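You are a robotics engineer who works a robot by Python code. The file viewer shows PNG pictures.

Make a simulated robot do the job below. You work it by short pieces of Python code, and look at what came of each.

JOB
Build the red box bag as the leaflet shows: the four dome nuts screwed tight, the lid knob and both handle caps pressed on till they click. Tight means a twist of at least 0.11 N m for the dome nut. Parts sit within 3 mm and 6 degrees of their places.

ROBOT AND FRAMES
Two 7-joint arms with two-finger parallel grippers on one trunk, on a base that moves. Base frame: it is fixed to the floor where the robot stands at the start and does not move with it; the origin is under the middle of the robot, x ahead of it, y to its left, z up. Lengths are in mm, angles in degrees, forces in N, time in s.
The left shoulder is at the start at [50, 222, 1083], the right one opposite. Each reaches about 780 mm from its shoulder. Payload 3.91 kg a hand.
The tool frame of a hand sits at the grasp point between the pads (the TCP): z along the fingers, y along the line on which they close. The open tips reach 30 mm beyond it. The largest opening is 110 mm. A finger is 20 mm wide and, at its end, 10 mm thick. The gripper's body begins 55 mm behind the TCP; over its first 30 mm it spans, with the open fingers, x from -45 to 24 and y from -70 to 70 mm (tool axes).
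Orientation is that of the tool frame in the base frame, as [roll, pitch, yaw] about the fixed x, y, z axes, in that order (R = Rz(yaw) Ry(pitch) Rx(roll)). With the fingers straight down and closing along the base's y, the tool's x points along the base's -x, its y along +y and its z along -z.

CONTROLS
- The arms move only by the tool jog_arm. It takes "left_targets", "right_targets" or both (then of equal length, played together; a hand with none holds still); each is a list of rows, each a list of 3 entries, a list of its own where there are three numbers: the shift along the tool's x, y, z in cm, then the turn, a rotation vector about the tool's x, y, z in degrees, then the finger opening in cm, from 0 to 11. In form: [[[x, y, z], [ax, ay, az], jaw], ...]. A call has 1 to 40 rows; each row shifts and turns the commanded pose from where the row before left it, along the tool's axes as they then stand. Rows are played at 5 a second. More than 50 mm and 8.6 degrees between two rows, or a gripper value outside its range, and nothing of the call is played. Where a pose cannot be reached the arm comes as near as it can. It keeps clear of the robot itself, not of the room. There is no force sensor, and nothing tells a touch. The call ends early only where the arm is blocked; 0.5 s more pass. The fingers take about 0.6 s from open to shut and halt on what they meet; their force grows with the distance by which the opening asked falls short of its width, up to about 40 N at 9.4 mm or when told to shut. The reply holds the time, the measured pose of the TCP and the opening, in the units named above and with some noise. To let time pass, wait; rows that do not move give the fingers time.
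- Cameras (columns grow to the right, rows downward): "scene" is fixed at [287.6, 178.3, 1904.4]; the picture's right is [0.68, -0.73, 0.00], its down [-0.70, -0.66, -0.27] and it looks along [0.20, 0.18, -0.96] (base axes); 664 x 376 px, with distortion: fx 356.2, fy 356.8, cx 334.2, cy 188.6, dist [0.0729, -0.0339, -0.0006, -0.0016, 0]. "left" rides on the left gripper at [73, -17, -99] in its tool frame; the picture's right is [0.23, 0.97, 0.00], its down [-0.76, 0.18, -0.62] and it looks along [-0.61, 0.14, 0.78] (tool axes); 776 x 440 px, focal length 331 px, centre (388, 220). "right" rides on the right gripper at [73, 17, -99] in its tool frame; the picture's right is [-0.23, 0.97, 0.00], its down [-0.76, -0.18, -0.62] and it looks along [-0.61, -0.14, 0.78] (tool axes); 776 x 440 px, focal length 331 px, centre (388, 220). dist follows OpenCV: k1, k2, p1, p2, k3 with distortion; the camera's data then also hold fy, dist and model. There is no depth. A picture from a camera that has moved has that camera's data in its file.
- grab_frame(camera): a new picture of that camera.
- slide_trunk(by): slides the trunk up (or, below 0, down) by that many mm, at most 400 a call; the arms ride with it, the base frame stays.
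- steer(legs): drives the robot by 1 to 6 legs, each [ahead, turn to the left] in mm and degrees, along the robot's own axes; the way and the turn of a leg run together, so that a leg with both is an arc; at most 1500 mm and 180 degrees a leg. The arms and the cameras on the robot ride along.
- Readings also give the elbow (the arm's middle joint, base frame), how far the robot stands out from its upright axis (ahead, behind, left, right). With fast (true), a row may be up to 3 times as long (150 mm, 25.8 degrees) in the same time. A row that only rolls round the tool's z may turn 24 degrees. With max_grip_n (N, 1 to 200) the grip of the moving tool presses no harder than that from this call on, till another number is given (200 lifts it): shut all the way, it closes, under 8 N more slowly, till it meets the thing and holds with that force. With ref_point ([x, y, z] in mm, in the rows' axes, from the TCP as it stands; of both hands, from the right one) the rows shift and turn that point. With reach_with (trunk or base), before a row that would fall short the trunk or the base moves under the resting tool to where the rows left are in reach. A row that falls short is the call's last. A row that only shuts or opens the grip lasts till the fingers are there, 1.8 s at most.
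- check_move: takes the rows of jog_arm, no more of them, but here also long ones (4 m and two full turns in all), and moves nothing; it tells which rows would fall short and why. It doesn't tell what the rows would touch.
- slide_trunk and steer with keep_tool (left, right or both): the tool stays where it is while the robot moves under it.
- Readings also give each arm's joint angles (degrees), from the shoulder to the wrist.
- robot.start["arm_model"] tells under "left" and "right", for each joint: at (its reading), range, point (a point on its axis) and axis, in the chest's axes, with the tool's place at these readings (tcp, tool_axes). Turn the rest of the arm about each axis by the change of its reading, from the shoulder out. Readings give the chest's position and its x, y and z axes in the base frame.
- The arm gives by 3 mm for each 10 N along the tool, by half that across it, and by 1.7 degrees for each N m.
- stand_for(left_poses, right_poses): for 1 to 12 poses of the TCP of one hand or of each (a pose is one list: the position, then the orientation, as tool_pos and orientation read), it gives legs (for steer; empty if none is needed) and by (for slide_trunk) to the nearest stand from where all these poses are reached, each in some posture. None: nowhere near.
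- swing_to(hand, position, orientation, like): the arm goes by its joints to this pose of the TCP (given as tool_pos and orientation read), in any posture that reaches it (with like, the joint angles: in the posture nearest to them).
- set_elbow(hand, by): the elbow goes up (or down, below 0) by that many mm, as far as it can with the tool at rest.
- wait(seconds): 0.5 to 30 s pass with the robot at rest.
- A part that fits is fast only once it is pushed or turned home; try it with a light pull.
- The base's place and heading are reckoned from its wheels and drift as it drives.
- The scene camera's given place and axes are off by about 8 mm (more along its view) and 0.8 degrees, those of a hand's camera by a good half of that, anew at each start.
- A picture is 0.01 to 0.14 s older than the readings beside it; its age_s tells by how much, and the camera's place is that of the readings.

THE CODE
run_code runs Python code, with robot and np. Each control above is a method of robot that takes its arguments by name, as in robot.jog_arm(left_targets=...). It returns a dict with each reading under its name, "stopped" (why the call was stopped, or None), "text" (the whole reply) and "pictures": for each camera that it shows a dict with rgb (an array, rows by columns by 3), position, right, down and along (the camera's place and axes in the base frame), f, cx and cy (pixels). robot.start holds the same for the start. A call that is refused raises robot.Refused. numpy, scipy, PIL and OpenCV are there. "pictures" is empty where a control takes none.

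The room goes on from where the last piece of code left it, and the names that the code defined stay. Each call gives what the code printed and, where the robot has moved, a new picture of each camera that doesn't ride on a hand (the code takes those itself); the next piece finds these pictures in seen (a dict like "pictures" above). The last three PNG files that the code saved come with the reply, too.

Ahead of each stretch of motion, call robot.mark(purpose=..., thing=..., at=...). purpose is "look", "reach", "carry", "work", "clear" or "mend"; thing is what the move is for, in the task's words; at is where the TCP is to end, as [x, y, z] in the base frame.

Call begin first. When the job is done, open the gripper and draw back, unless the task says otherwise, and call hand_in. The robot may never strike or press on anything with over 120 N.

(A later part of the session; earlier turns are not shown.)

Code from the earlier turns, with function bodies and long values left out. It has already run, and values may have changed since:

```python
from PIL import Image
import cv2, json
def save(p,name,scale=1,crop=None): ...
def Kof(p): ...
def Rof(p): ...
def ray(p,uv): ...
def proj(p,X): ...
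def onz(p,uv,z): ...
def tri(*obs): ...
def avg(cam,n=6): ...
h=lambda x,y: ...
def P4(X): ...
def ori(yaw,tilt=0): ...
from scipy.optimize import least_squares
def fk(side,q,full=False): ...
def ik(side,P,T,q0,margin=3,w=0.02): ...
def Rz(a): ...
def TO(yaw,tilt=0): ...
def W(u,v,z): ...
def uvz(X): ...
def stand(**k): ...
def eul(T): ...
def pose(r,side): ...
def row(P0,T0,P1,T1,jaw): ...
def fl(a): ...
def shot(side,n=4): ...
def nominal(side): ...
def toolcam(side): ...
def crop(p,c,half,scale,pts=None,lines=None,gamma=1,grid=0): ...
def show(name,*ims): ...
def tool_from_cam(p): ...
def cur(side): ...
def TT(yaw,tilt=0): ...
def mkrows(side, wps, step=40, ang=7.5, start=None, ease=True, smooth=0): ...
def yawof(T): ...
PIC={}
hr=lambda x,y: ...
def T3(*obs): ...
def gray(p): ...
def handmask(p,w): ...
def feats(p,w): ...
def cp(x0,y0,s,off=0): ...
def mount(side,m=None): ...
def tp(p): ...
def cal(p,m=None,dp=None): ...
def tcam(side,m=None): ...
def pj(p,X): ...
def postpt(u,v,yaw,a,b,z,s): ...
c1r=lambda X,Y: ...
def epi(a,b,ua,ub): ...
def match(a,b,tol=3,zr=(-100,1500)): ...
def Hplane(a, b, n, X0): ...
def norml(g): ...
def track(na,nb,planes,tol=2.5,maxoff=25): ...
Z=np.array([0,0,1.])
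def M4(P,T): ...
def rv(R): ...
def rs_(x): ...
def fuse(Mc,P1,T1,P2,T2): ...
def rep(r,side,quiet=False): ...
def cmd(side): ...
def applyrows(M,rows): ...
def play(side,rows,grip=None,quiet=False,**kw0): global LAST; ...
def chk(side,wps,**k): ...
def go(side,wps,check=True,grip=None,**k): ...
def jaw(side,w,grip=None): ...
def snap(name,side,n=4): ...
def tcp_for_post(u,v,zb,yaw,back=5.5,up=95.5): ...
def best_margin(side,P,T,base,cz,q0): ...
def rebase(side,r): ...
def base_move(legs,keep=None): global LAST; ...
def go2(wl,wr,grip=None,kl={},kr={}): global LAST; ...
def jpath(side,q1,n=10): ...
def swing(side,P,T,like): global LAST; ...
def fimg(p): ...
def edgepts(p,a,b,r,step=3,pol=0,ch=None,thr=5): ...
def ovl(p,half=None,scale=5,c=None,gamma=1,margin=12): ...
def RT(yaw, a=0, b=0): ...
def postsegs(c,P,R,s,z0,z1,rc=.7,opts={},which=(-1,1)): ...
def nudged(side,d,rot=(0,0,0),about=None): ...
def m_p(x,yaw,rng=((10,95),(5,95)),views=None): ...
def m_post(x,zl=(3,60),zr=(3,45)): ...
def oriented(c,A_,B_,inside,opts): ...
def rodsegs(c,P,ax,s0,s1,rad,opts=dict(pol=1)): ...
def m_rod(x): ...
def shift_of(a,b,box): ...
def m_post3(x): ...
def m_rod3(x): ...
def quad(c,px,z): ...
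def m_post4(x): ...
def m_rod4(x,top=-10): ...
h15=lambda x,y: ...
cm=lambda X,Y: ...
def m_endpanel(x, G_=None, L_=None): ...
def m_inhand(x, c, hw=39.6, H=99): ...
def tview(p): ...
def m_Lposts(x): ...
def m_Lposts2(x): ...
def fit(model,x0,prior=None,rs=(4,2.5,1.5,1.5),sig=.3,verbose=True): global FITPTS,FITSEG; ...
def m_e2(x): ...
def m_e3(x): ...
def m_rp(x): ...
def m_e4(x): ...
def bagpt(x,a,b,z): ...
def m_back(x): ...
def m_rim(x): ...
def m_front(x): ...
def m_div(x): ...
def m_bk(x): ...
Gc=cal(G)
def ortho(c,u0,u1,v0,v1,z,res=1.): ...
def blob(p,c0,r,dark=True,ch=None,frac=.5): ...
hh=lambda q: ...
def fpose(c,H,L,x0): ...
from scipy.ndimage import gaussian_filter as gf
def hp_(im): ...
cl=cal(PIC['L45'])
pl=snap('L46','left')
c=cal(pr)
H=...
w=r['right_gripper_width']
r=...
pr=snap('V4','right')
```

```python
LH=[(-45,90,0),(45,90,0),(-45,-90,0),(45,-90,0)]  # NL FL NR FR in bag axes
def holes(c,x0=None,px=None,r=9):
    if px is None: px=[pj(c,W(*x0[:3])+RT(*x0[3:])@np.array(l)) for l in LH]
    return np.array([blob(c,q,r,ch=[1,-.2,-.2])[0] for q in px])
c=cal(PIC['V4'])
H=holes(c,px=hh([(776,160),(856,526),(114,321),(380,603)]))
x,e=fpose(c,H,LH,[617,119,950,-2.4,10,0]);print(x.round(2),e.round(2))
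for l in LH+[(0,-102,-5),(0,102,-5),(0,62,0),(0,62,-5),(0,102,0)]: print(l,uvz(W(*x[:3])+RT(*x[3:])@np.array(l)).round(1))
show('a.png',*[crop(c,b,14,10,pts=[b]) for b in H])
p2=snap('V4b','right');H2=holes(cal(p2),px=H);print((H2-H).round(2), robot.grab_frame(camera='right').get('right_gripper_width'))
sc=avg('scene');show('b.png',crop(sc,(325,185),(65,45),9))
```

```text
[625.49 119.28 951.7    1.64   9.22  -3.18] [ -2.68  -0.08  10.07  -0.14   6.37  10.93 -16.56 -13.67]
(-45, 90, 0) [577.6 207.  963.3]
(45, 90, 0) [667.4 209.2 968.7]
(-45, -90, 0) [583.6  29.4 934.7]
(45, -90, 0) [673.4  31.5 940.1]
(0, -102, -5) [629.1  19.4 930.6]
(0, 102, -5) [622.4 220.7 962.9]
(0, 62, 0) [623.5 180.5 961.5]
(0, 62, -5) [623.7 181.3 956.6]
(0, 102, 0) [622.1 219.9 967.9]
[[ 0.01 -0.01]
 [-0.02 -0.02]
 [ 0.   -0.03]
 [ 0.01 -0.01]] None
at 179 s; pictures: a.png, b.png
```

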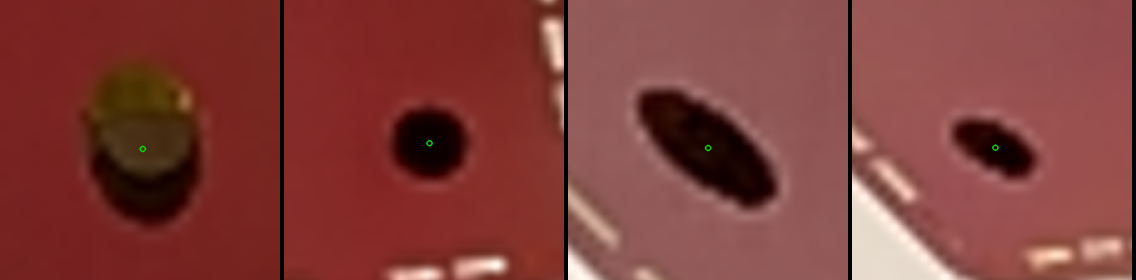

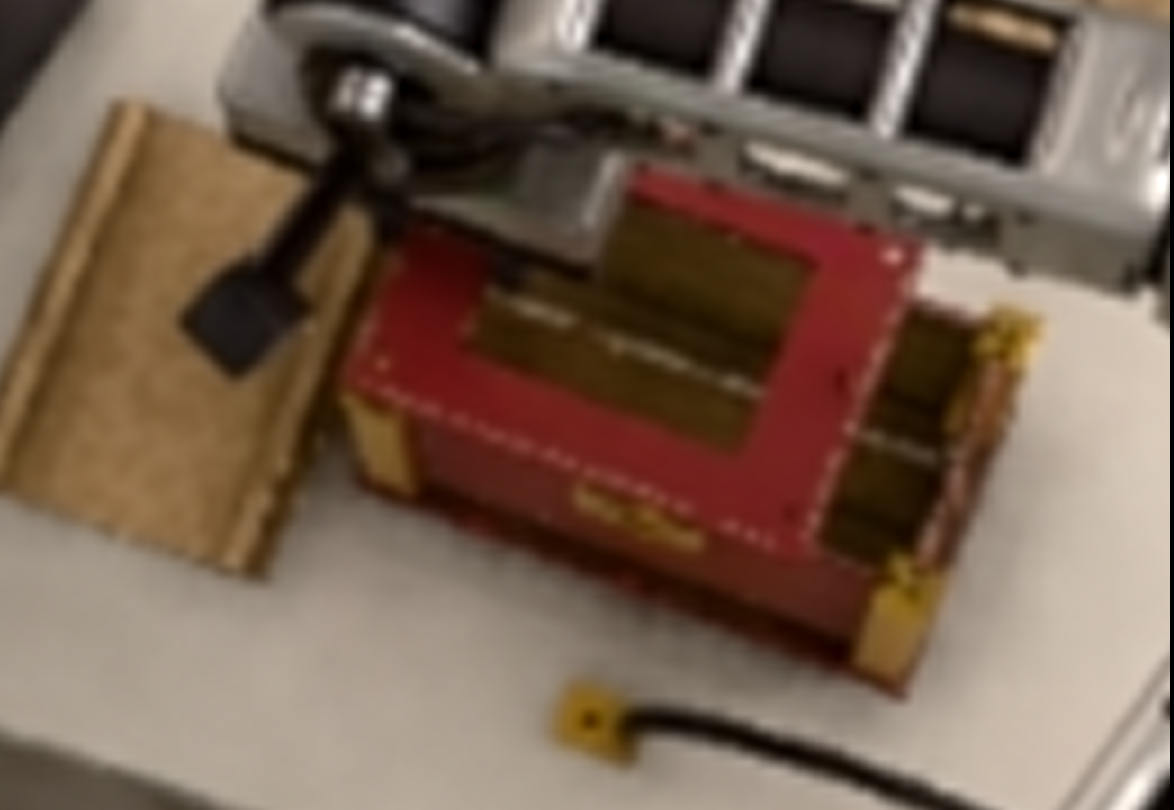

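```python
for a0 in [-40,-20,0,20,40]:
    x,e=fpose(c,H,LH,[617,130,970,-2.4,a0,0]);print(a0,x.round(2),e.round(2))
print(H)
for n in ['V2','V3']:
    c3=cal(PIC[n]);H3=np.array([blob(c3,pj(c3,W(598.5,300.2,838.2)+RT(-.1)@np.array(l)),9,ch=[1,-.2,-.2])[0] for l in [(90,45,0),(90,-45,0),(-90,-45,0)]]);print(n,H3.round(1))
show('a.png',(PIC['V3']['rgb']//2+PIC['V4']['rgb']//2))
save(Image.open('a.png').convert('RGB').__array__(),'a.png',2)
```

```text
-40 [625.49 119.28 951.7    1.64   9.22  -3.18] [ -2.68  -0.08  10.07  -0.14   6.37  10.93 -16.56 -13.67]
-20 [625.49 119.28 951.7    1.64   9.22  -3.18] [ -2.68  -0.08  10.07  -0.14   6.37  10.93 -16.56 -13.67]
0 [625.49 119.28 951.7    1.64   9.22  -3.18] [ -2.68  -0.08  10.07  -0.14   6.37  10.93 -16.56 -13.67]
20 [625.49 119.28 951.7    1.64   9.22  -3.18] [ -2.68  -0.08  10.07  -0.14   6.37  10.93 -16.56 -13.67]
40 [625.49 119.28 951.7    1.64   9.22  -3.18] [ -2.68  -0.08  10.07  -0.14   6.37  10.93 -16.56 -13.67]
[[387.78  80.4 ]
 [428.05 262.83]
 [ 56.51 160.3 ]
 [189.85 301.27]]
V2 [[393.5  78.3]
 [431.9 262. ]
 [122.3 311.6]]
V3 [[391.3  78.9]
 [430.4 262.4]
 [122.4 313.8]]
Traceback (most recent call last):
  File "code118", line 7, in <module>
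    save(Image.open('a.png').convert('RGB').__array__(),'a.png',2)
         ^^^^^^^^^^^^^^^^^^^^^^^^^^^^^^^^^^^^^^^^^^^^
AttributeError: 'Image' object has no attribute '__array__'
at 179 s; pictures: a.png
```

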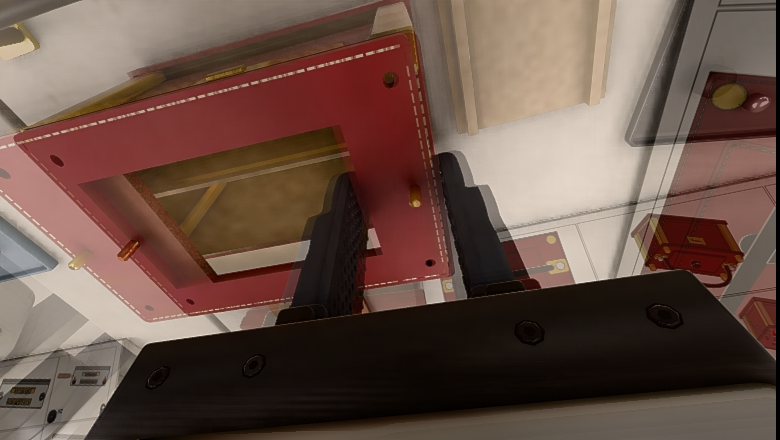

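```python
def fposes(c,H,L,x0):
    f=lambda x:(pj(c,np.array([W(*x[:3])+RT(x[3],x[4],x[5])@(np.array(l)*[1,x[6],1]) for l in L]))-H).ravel()
    s=least_squares(f,x0);return s.x,s.fun
x,e=fposes(c,H,LH,[617,130,968,-2.4,0,0,.85]);print(x.round(3),e.round(2))
print('window',uvz(onz(c,hh([(680,250),(765,509),(427,565),(247,348)]),x[2])).round(1))
print('outer',uvz(onz(c,hh([(818,66),(898,553),(372,632),(26,272)]),x[2])).round(1))
c3=cal(PIC['V3']);H3=holes(c3,px=[(391,79),(430,262),(4,173),(148,308)],r=8);print(uvz(onz(c3,H3,838.2)).round(1))
show('a.png',ortho(cal(PIC['V2']),480,720,230,370,838.2,.3),ortho(c3,480,720,230,370,838.2,.3),np.rot90(ortho(c,550,690,0,240,x[2],.3),-1))
print(LAST['text'])
```

```text
[618.36 139.23 968.93  -2.65  -0.35   0.07   0.75] [ 0.04 -0.05 -0.07  0.04  0.01  0.05 -0.   -0.03]
window [[586.7 187.2 968.9]
 [654.1 183.8 968.9]
 [650.1  91.6 968.9]
 [582.5  94.7 968.9]]
outer [[564.5 218.5 968.9]
 [678.5 212.7 968.9]
 [671.5  58.9 968.9]
 [557.7  66.7 968.9]]
[[687.9 345.3 838.2]
 [687.7 255.7 838.2]
 [525.5 345.4 838.2]
 [526.2 255.8 838.2]]
clock: 178.8
left_tool_pos: [373.0, 789.3, 878.6]
left_orientation: [-179.9, -0.1, -86.0]
left_gripper_width: 33.2
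left_joint angles: [71.4, 65.7, -84.1, 104.9, 79.8, -81.1, 106.2]
left_elbow: [92.3, 830.4, 1116.6]
right_tool_pos: [485.2, 437.3, 990.6]
right_orientation: [180.0, 0.1, -158.5]
right_gripper_width: 29.6
right_joint angles: [98.0, 25.6, -94.0, 114.6, -83.7, 86.4, -85.6]
right_elbow: [593.3, 171.2, 1195.4]
right joints allow a turn about the tool's z of: [260.0, -80.0]
trunk travel left (down, up): [-400.0, 82.0]
robot x, y, heading: [154.1, 317.1, 27.5]
stands out: [476.0, 293.0, 549.0, 389.0]
chest position: [150.8, 316.0, 1159.5]
chest axes: [[0.8875, 0.4609, 0.0], [-0.4609, 0.8875, 0.0001], [0.0001, -0.0001, 1.0]]
at 179 s; pictures: a.png
```

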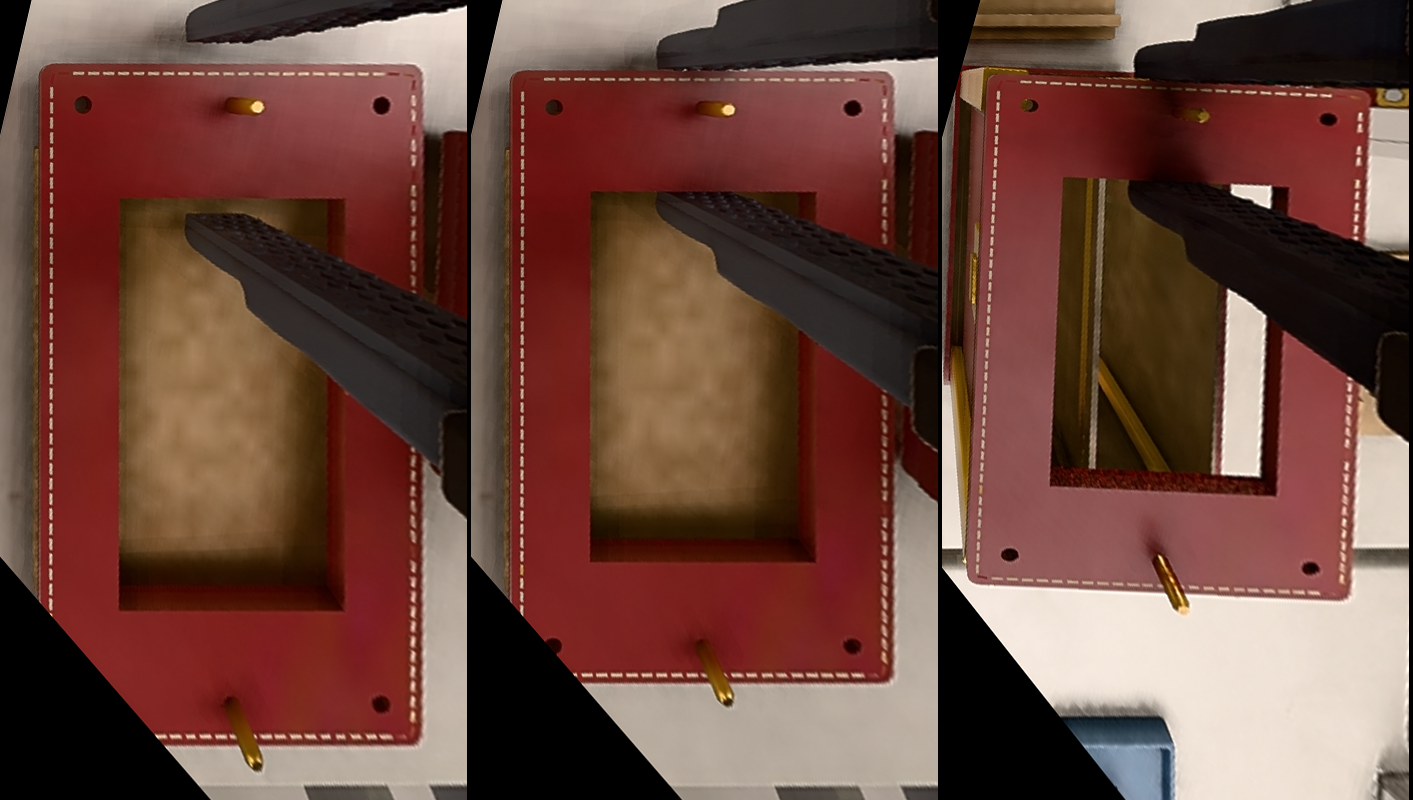

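```python
r=go('right',[(W(621.2,201.8,975),TT(-2.3),None,8)],grip=10)
pr=snap('V5','right');c=cal(pr)
save(pr,'r.png',2)
```

```text
right cmd [621.2, 201.8, 975.0] yaw -2.3 | cam-cmd [2.0, 0.5, -0.3] rd-cmd [0.4, -0.4, 0.3] rot [-0.23, -0.13, 0.18] w 30.6 q [96, 25, -96, 114, -86, 85, -86] elb [611.0, -83.0, 1187.0] cz 1159.5 t 179.7
at 180 s; pictures: scene, r.png
```

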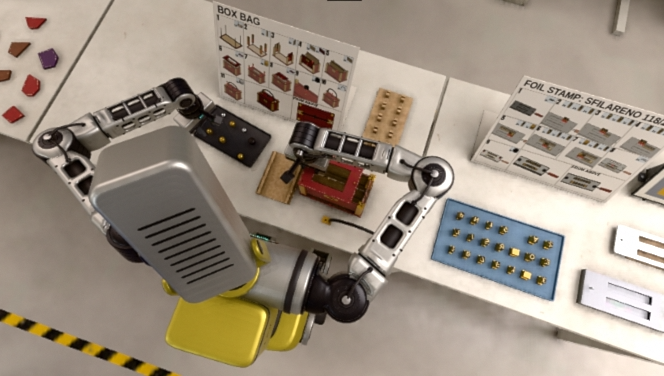

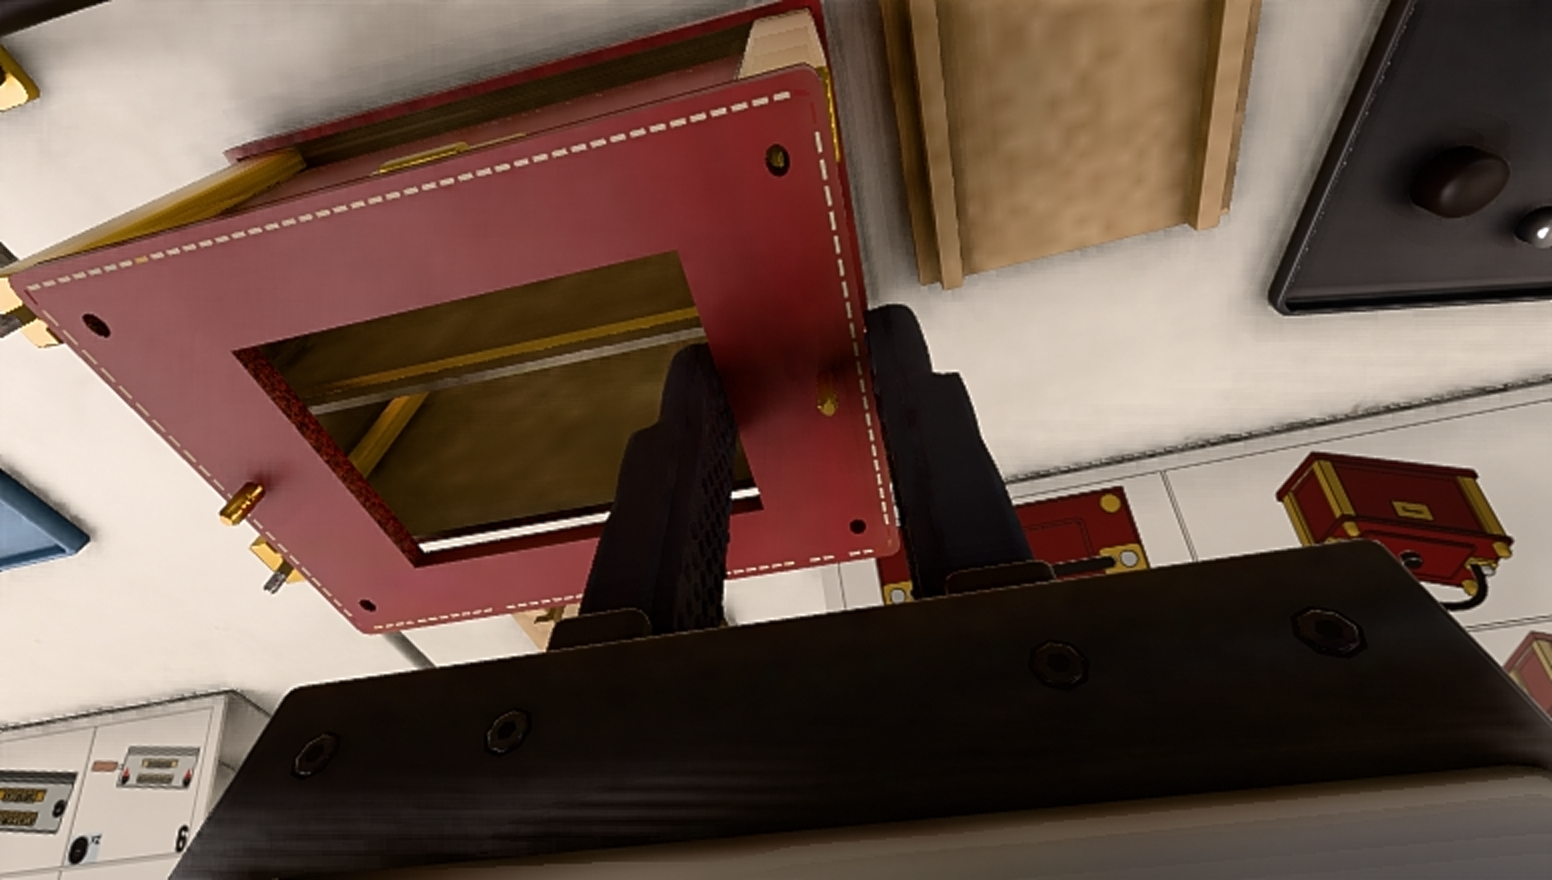

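```python
H=holes(c,px=hh([(777,160),(857,526),(96,325),(367,605)]))
x,e=fposes(c,H,LH,[617,130,955,-2.4,0,0,.8]);print(x.round(3),e.round(2)); x5=x
P,T=c['P'],c['T'];print('tcp',uvz(P).round(2))
Wn=onz(c,hh([(676,251),(763,510),(415,567),(232,351)]),x[2]);print(((Wn-P)@T).round(1))
On=onz(c,hh([(835,140),(890,500)]),x[2]);print(((On-P)@T).round(1))
print('strip centre in tool',((W(*x[:3])+RT(*x[3:6])@np.array([0,82*x[6],0])-P)@T).round(2))
rods0=[W(576.5,211.5,943.3),W(666,207.5,943.3),W(568.7,31.7,943.3),W(658.5,28.5,943.3)]
show('a.png',*[crop(c,pj(c,R_),22,9,pts=[pj(c,R_),pj(c,R_-Z*12.3)],gamma=.6,grid=10) for R_ in rods0])
c0=cal(PIC['V0'])
show('b.png',*[crop(c0,pj(c0,R_),22,9,pts=[pj(c0,R_),pj(c0,R_-Z*12.3)],gamma=.8,grid=10) for R_ in rods0[:2]],*[crop(Gc,pj(Gc,R_),22,9,pts=[pj(Gc,R_),pj(Gc,R_-Z*12.3)],gamma=.8,grid=10) for R_ in rods0[:2]])
```

```text
[618.93 138.56 954.06  -2.19  -0.54  -0.02   0.77] [-0.02  0.02  0.03 -0.02 -0.   -0.02  0.    0.01]
tcp [621.74 201.79 975.03]
[[  34.2  -15.6   20.9]
 [ -33.4  -15.7   21.1]
 [ -33.7 -111.2   21.4]
 [  34.2 -111.    21.3]]
[[ 46.6  16.1  20.8]
 [-36.8  15.   21. ]]
strip centre in tool [ 0.43 -0.15 21.56]
at 180 s; pictures: a.png, b.png
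```

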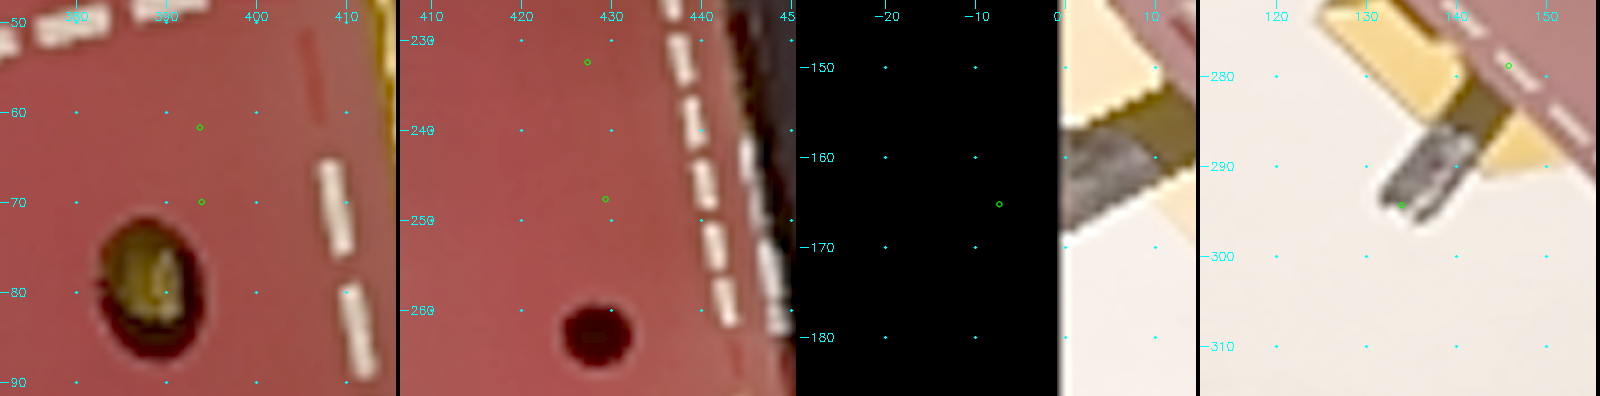

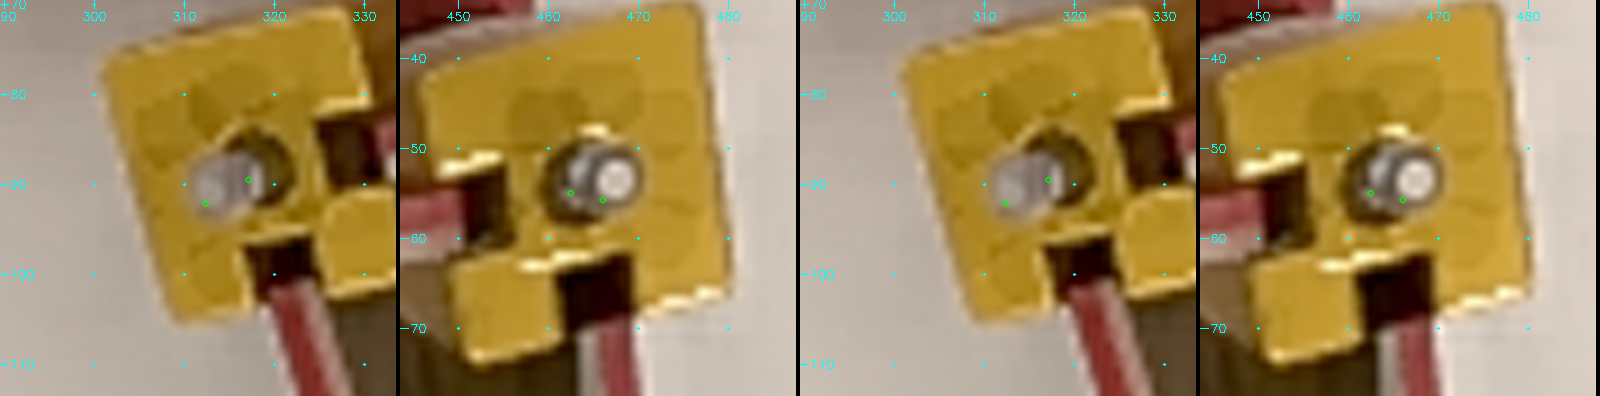

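```python
Q0=uvz(onz(c0,np.array([(300.8,77.8),(327,69.8),(308.8,105.6),(317.6,88.3)]),931));print('NL post',Q0.round(2),uvz(onz(c0,np.array([313,90.5]),943.3)).round(2))
Q0=uvz(onz(c0,np.array([(445.8,41.5),(476,33.6),(480.5,65.8),(451.5,74),(463.8,53.6)]),931));print('FL post',Q0.round(2),uvz(onz(c0,np.array([467.5,53.4]),943.3)).round(2))
show('a.png',crop(c,(398,45),(40,45),9,gamma=.7,grid=10),crop(c,(35,150),(40,45),9,gamma=.9,grid=10))
show('b.png',crop(c0,(330,75),(45,45),9,gamma=.7,grid=10),crop(c0,(440,295),(75,30),6,gamma=.9,grid=10))
```

```text
NL post [[569.15 220.35 931.  ]
 [586.29 220.43 931.  ]
 [567.92 203.84 931.  ]
 [577.03 212.07 931.  ]] [577.19 212.24 943.3 ]
FL post [[657.88 216.83 931.  ]
 [675.05 216.31 931.  ]
 [675.32 199.09 931.  ]
 [658.1  199.04 931.  ]
 [666.85 208.01 931.  ]] [666.95 208.43 943.3 ]
at 180 s; pictures: a.png, b.png
```

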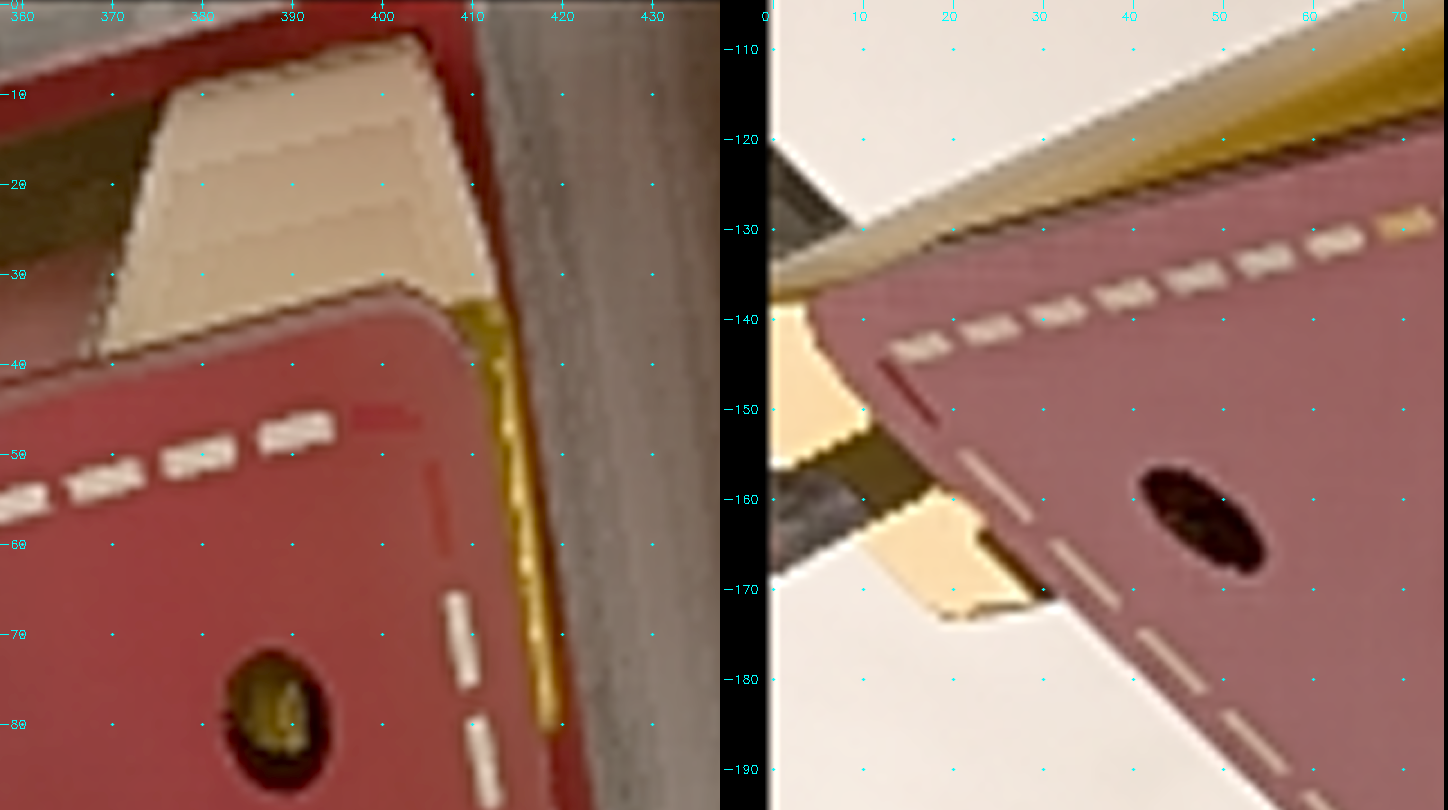

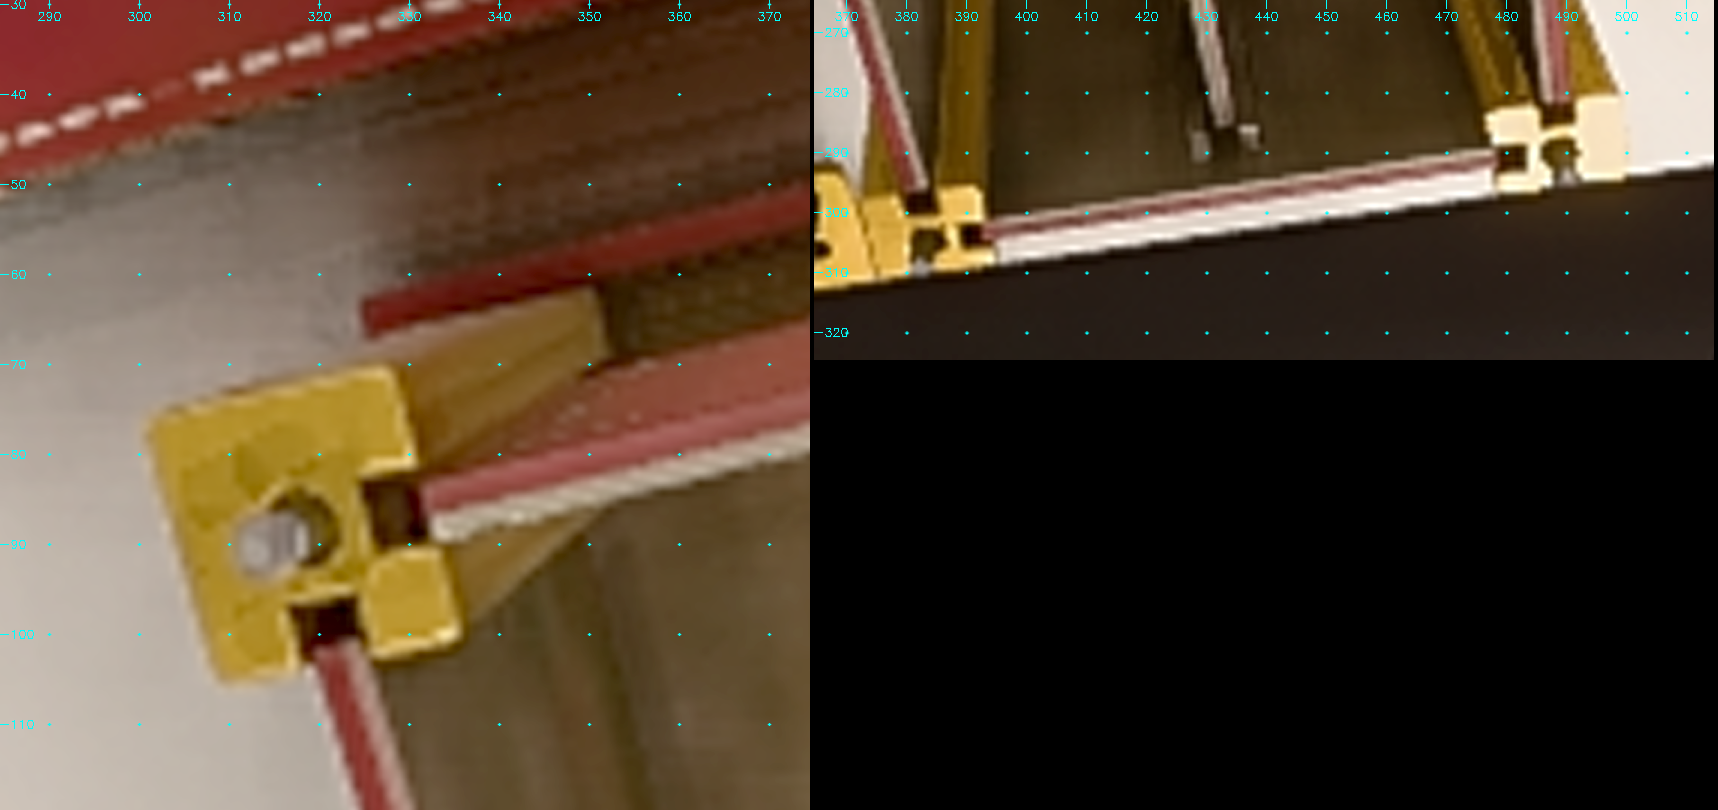

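```python
Q=uvz(onz(c,np.array([(413.3,32.3),(419.4,81.5)]),931));print(Q.round(2), 'shift',(Q.mean(0)-np.array([577.72,220.39,931])).round(2))
NL5=np.array([577.19,212.24,943.3])+(Q.mean(0)-np.array([577.72,220.39,931]))
print('NL rod',NL5.round(2))
print('FR tip',[uvz(onz(c,np.array([133.8,294.6]),z)).round(2) for z in (942,943.3)])
def fb(x):
    R_=lambda l,z:bagpt(x,l[0],l[1],z+x[3])
    e=list((uvz(R_(LH[0],943.3))-NL5)[:2]*3)
    def ld(l,pts):
        a,b=pj(c,R_(l,931)),pj(c,R_(l,943));t=(b-a)/np.linalg.norm(b-a);return list((np.array(pts)-a)@np.array([-t[1],t[0]]))
    e+=ld(LH[2],[(0.5,162.3),(13.5,155.6)])+ld(LH[3],[(134.5,293.5),(143,283)])
    return np.r_[e,x[3]/1.5]
s=least_squares(fb,[617.5,119.5,-2.4,0]);print(s.x.round(2),s.fun.round(2))
xb=s.x
Rf=RT(*x5[3:6]);Sc=W(*x5[:3])+Rf@np.array([0,82*x5[6],0]);Cf=Sc-Rf@np.array([0,82,0])
for l in LH: print(l,uvz(Cf+Rf@np.array(l)).round(2),uvz(bagpt(xb,l[0],l[1],943.3+xb[3])).round(2))
```

```text
[[568.63 221.06 931.  ]
 [586.38 219.66 931.  ]] shift [-0.22 -0.03  0.  ]
NL rod [576.97 212.21 943.3 ]
FR tip [array([659.86,  26.3 , 942.  ]), array([658.71,  28.24, 943.3 ])]
[617.92 120.25  -2.57  -0.  ] [ 0.07 -0.11 -0.16 -0.21  0.42  0.06 -0.  ]
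(-45, 90, 0) [576.68 211.3  953.36] [577.   212.18 943.3 ]
(45, 90, 0) [666.61 207.87 953.43] [666.91 208.15 943.3 ]
(-45, -90, 0) [569.81  31.44 955.06] [568.94  32.36 943.3 ]
(45, -90, 0) [659.74  28.   955.13] [658.85  28.33 943.3 ]
at 180 s; pictures: none, as the robot has not moved
```

```python
P1,T1=nudged('right',(-.3,.6,-2),(.5,0,-.38),about=Cf)
r=go('right',[(P1,T1,None,3),(P1-Z*7.2,T1,None,3)])
def inhand(name):
    p=snap(name,'right');c=cal(p)
    P,T=c['P'],c['T'];H_=holes(c,px=Hprev)
    x,e=fposes(c,H_,LH,[617,130,uvz(P)[2]-21,-2.4,0,0,.8]);Rf=RT(*x[3:6]);Sc=W(*x[:3])+Rf@np.array([0,82*x[6],0])
    print(x.round(3),abs(e).max().round(2),'px shift',(H_-Hprev).round(2).tolist(),'strip',((Sc-P)@T).round(2));return c,H_
Hprev=H.copy()
c,H=inhand('V6')
save(c,'r.png',2)
```

```text
right cmd [621.4, 202.2, 966.5] yaw -2.7 | cam-cmd [-0.5, -0.2, 1.7] rd-cmd [-0.9, 0.6, 1.5] rot [0.12, -0.2, 0.21] w 31.2 q [95, 25, -96, 115, -87, 84, -85] elb [612.0, -86.0, 1185.0] cz 1159.5 t 181.0 
[618.6  140.06 944.87  -2.56  -0.6   -1.52   0.76] 0.06 px shift [[0.36, -0.13], [0.17, 0.33], [5.9, -0.43], [1.53, 2.48]] strip [-0.23 -0.11 23.01]
at 181 s; pictures: scene, r.png
```

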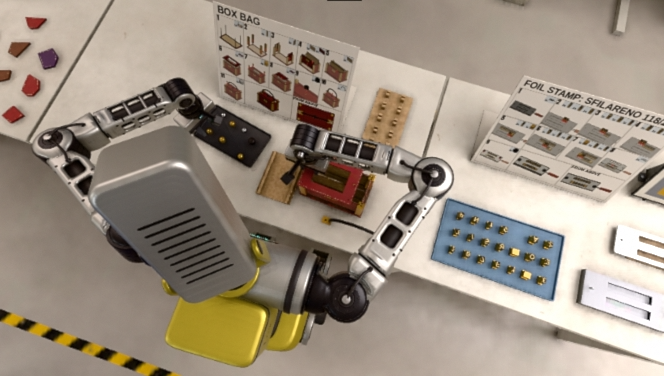

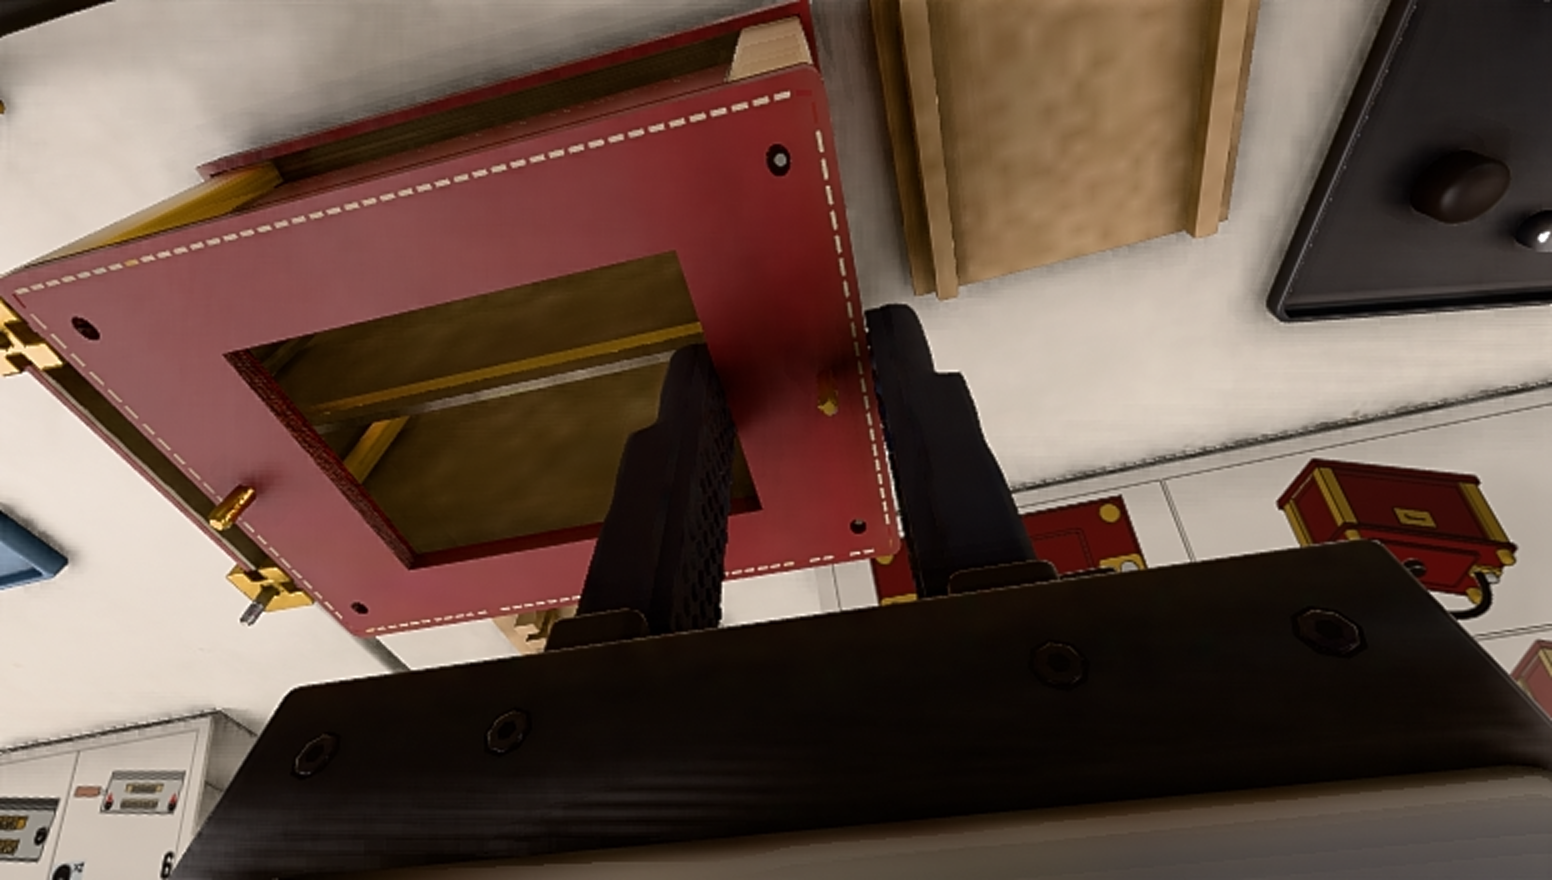

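```python
def holec(c,q,r=9):
    im=c['rgb'].astype(float); ch=im[...,0]-(im[...,1]+im[...,2])/2
    s=8;n=int(2*r*s)+1
    M=np.array([[1/s,0,q[0]-r],[0,1/s,q[1]-r]]);w=cv2.warpAffine(im[...,0],M,(n,n),flags=cv2.INTER_CUBIC|cv2.WARP_INVERSE_MAP)
    bg=np.median(np.r_[w[0],w[-1],w[:,0],w[:,-1]]);lo=np.percentile(w,3)
    m=(w<(bg+lo)/2).astype(np.uint8);ct=cv2.convexHull(max(cv2.findContours(m,cv2.RETR_EXTERNAL,cv2.CHAIN_APPROX_NONE)[0],key=len));mm=cv2.moments(ct)
    return np.array([q[0]-r+mm['m10']/mm['m00']/s,q[1]-r+mm['m01']/mm['m00']/s])
def inhand(c,px):
    P,T=c['P'],c['T'];H_=np.array([holec(c,q,10) for q in px])
    x,e=fposes(c,H_,LH,[617,130,uvz(P)[2]-21,-2.4,0,0,.8]);Rf=RT(*x[3:6]);Sc=W(*x[:3])+Rf@np.array([0,82*x[6],0])
    print(x.round(3),abs(e).max().round(2),'px',H_.round(2).tolist(),'strip',((Sc-P)@T).round(2),'rot in hand',rv(T.T@Rf@np.diag([-1,1,-1])).round(2));return x,H_
c5=cal(PIC['V5']);inhand(c5,hh([(777,160),(857,526),(96,325),(367,605)]))
x6,H6=inhand(c,hh([(778,160),(857,526),(86,328),(359,608)]))
show('a.png',*[crop(c,b,14,12,pts=[b],gamma=.6,grid=5) for b in H6])
show('b.png',crop(c,(130,295),25,12,gamma=.9,grid=10),crop(c,(398,35),(40,35),9,gamma=.7,grid=10))
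```

```text
[618.93 138.56 954.08  -2.19  -0.55  -0.02   0.77] 0.02 px [[388.35, 79.78], [428.44, 262.79], [47.87, 162.23], [183.41, 302.28]] strip [ 0.43 -0.15 21.55] rot in hand [0.36 0.07 0.03]
[617.87 138.38 945.76  -2.55   0.03  -0.15   0.78] 0.1 px [[388.72, 79.59], [428.58, 262.94], [42.37, 163.87], [179.42, 303.62]] strip [ 0.44 -0.15 21.49] rot in hand [ 0.56 -0.02  0.04]
at 181 s; pictures: a.png, b.png
```

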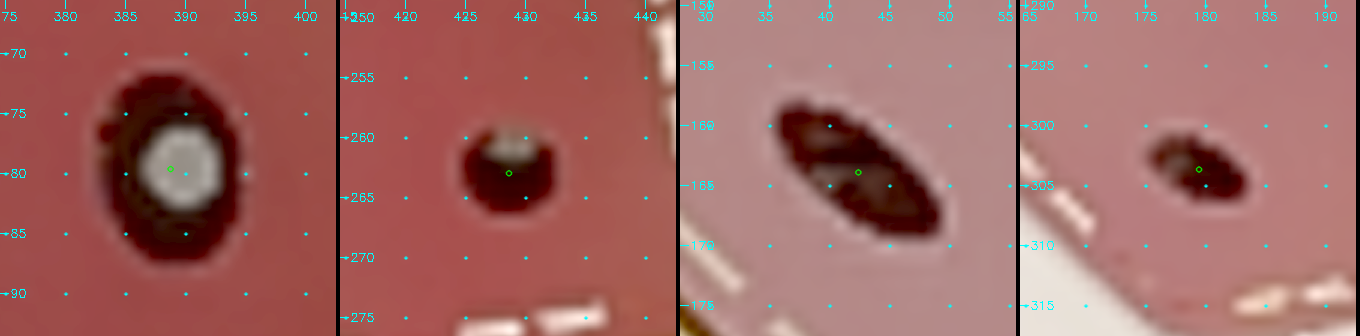

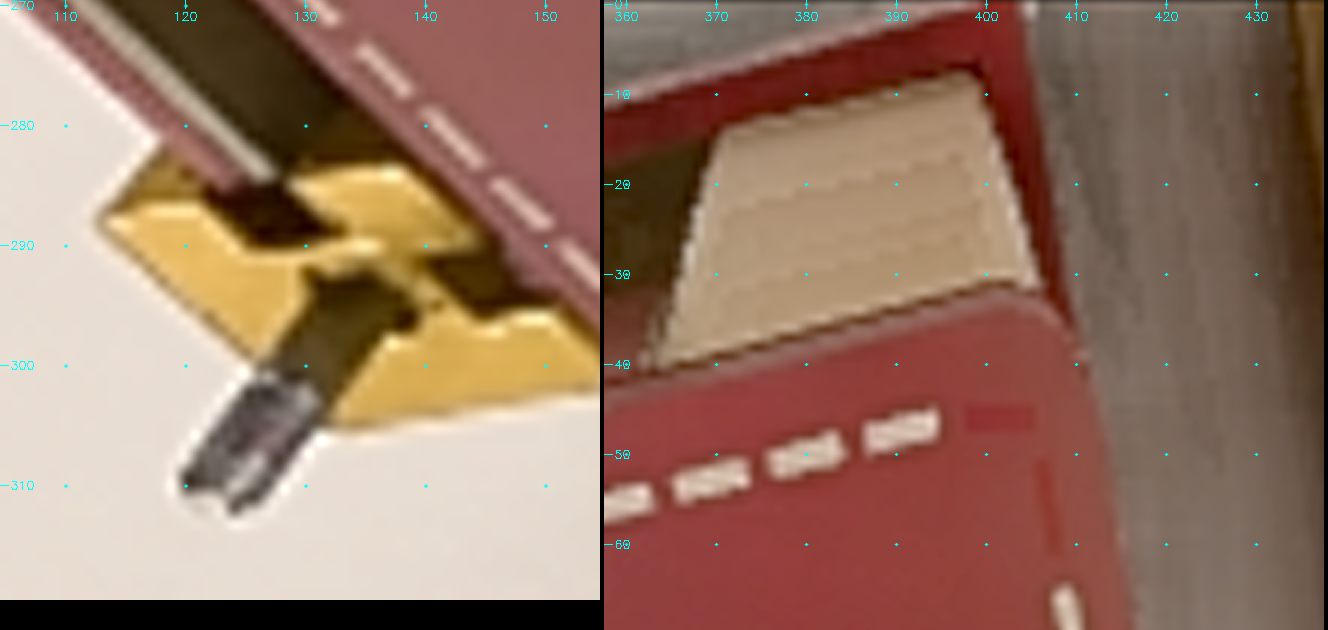

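```python
def fb(x):
    R_=lambda l,z:bagpt(x,l[0],l[1],z+x[3])
    e=list(pj(c,R_(LH[0],943.3))-[389.7,79.5])+list((pj(c,R_(LH[1],943.3))-[428.7,260])*[1,.5])+list(pj(c,R_(LH[3],943.3))-[122,310.6])+list(pj(c,R_(LH[3],931))-[134.7,294.5])
    return np.array(e)
s=least_squares(fb,[617.5,119.5,-2.4,0]);print(s.x.round(2),s.fun.round(2));xb=s.x
Rf=RT(*x6[3:6]);Sc=W(*x6[:3])+Rf@np.array([0,82*x6[6],0]);Cf=Sc-Rf@np.array([0,82,0])
for l in LH: print(l,uvz(Cf+Rf@np.array(l)).round(2),uvz(bagpt(xb,l[0],l[1],943.3+xb[3])).round(2))
print(uvz(c['P']))
```

```text
[617.55 118.96  -2.57   0.3 ] [-0.06 -0.    0.07  0.16  0.05  0.29 -0.03 -0.39]
(-45, 90, 0) [576.12 212.42 945.69] [576.63 210.88 943.6 ]
(45, 90, 0) [666.03 208.42 945.93] [666.54 206.85 943.6 ]
(-45, -90, 0) [568.12  32.6  945.57] [568.56  31.06 943.6 ]
(45, -90, 0) [658.03  28.6  945.8 ] [658.47  27.03 943.6 ]
[621.1  202.33 967.3 ]
at 181 s; pictures: none, as the robot has not moved
```

```python
r=go('right',[nudged('right',(.2,-.4,-9.3))+(None,3)])
c=cal(snap('V7','right'))
x7,H7=inhand(c,H6)
save(c,'r.png',2)
```

```text
right cmd [621.6, 201.8, 957.2] yaw -2.7 | cam-cmd [0.7, 1.3, 1.4] rd-cmd [0.2, 1.7, 0.7] rot [-0.08, -0.12, 0.17] w 31.2 q [94, 25, -97, 115, -88, 84, -85] elb [612.0, -88.0, 1177.0] cz 1159.5 t 182.4 
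[618.31 138.74 936.1   -2.54   0.29  -1.37   0.78] 0.1 px [[388.12, 78.18], [428.6, 264.39], [46.49, 161.03], [179.78, 303.52]] strip [ 0.76 -0.22 21.21] rot in hand [ 0.1  -1.28 -0.01]
at 182 s; pictures: scene, r.png
```

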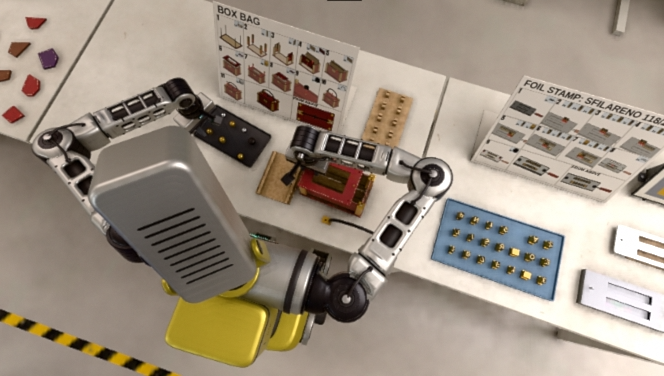

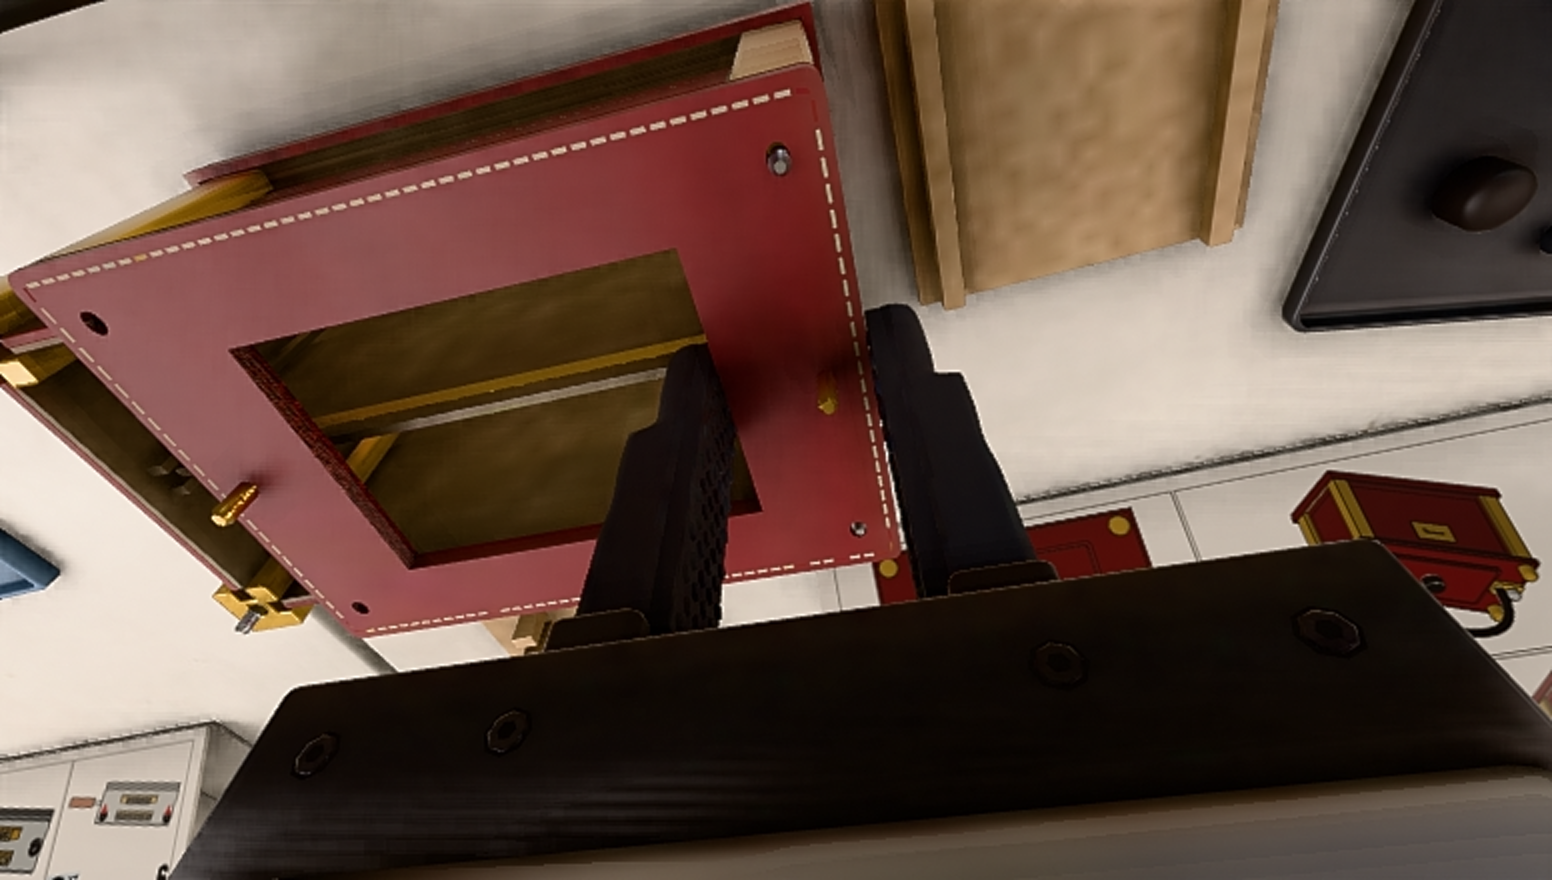

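```python
c6=cal(PIC['V6'])
show('a.png',crop(c,H7[0],14,14,gamma=.6,grid=5),crop(c,H7[1],14,14,gamma=.6,grid=5),crop(c,(130,300),28,14,gamma=.9,grid=10))
show('b.png',crop(c6,(75,160),(75,100),5,gamma=.7,grid=20),crop(c,(75,160),(75,100),5,gamma=.7,grid=20))
for nm,cc in [('V5',c5),('V6',c6),('V7',c)]:
    print(nm,[pj(cc,bagpt(xb,l[0],l[1],z)).round(1).tolist() for l,z in [(LH[0],943.6),(LH[1],943.6),(LH[3],943.6),(LH[3],931.3),(LH[2],931.3)]])
sc=avg('scene');show('c.png',crop(sc,(335,190),(55,40),11))
```

```text
V5 [[392.4, 71.0], [428.4, 249.0], [131.5, 295.1], [143.5, 279.5], [15.6, 152.7]]
V6 [[389.6, 79.5], [428.8, 260.3], [122.0, 310.9], [134.7, 294.1], [-3.4, 167.0]]
V7 [[388.7, 85.8], [430.2, 273.5], [110.7, 323.9], [124.4, 305.8], [-25.0, 176.4]]
at 182 s; pictures: a.png, b.png, c.png
```

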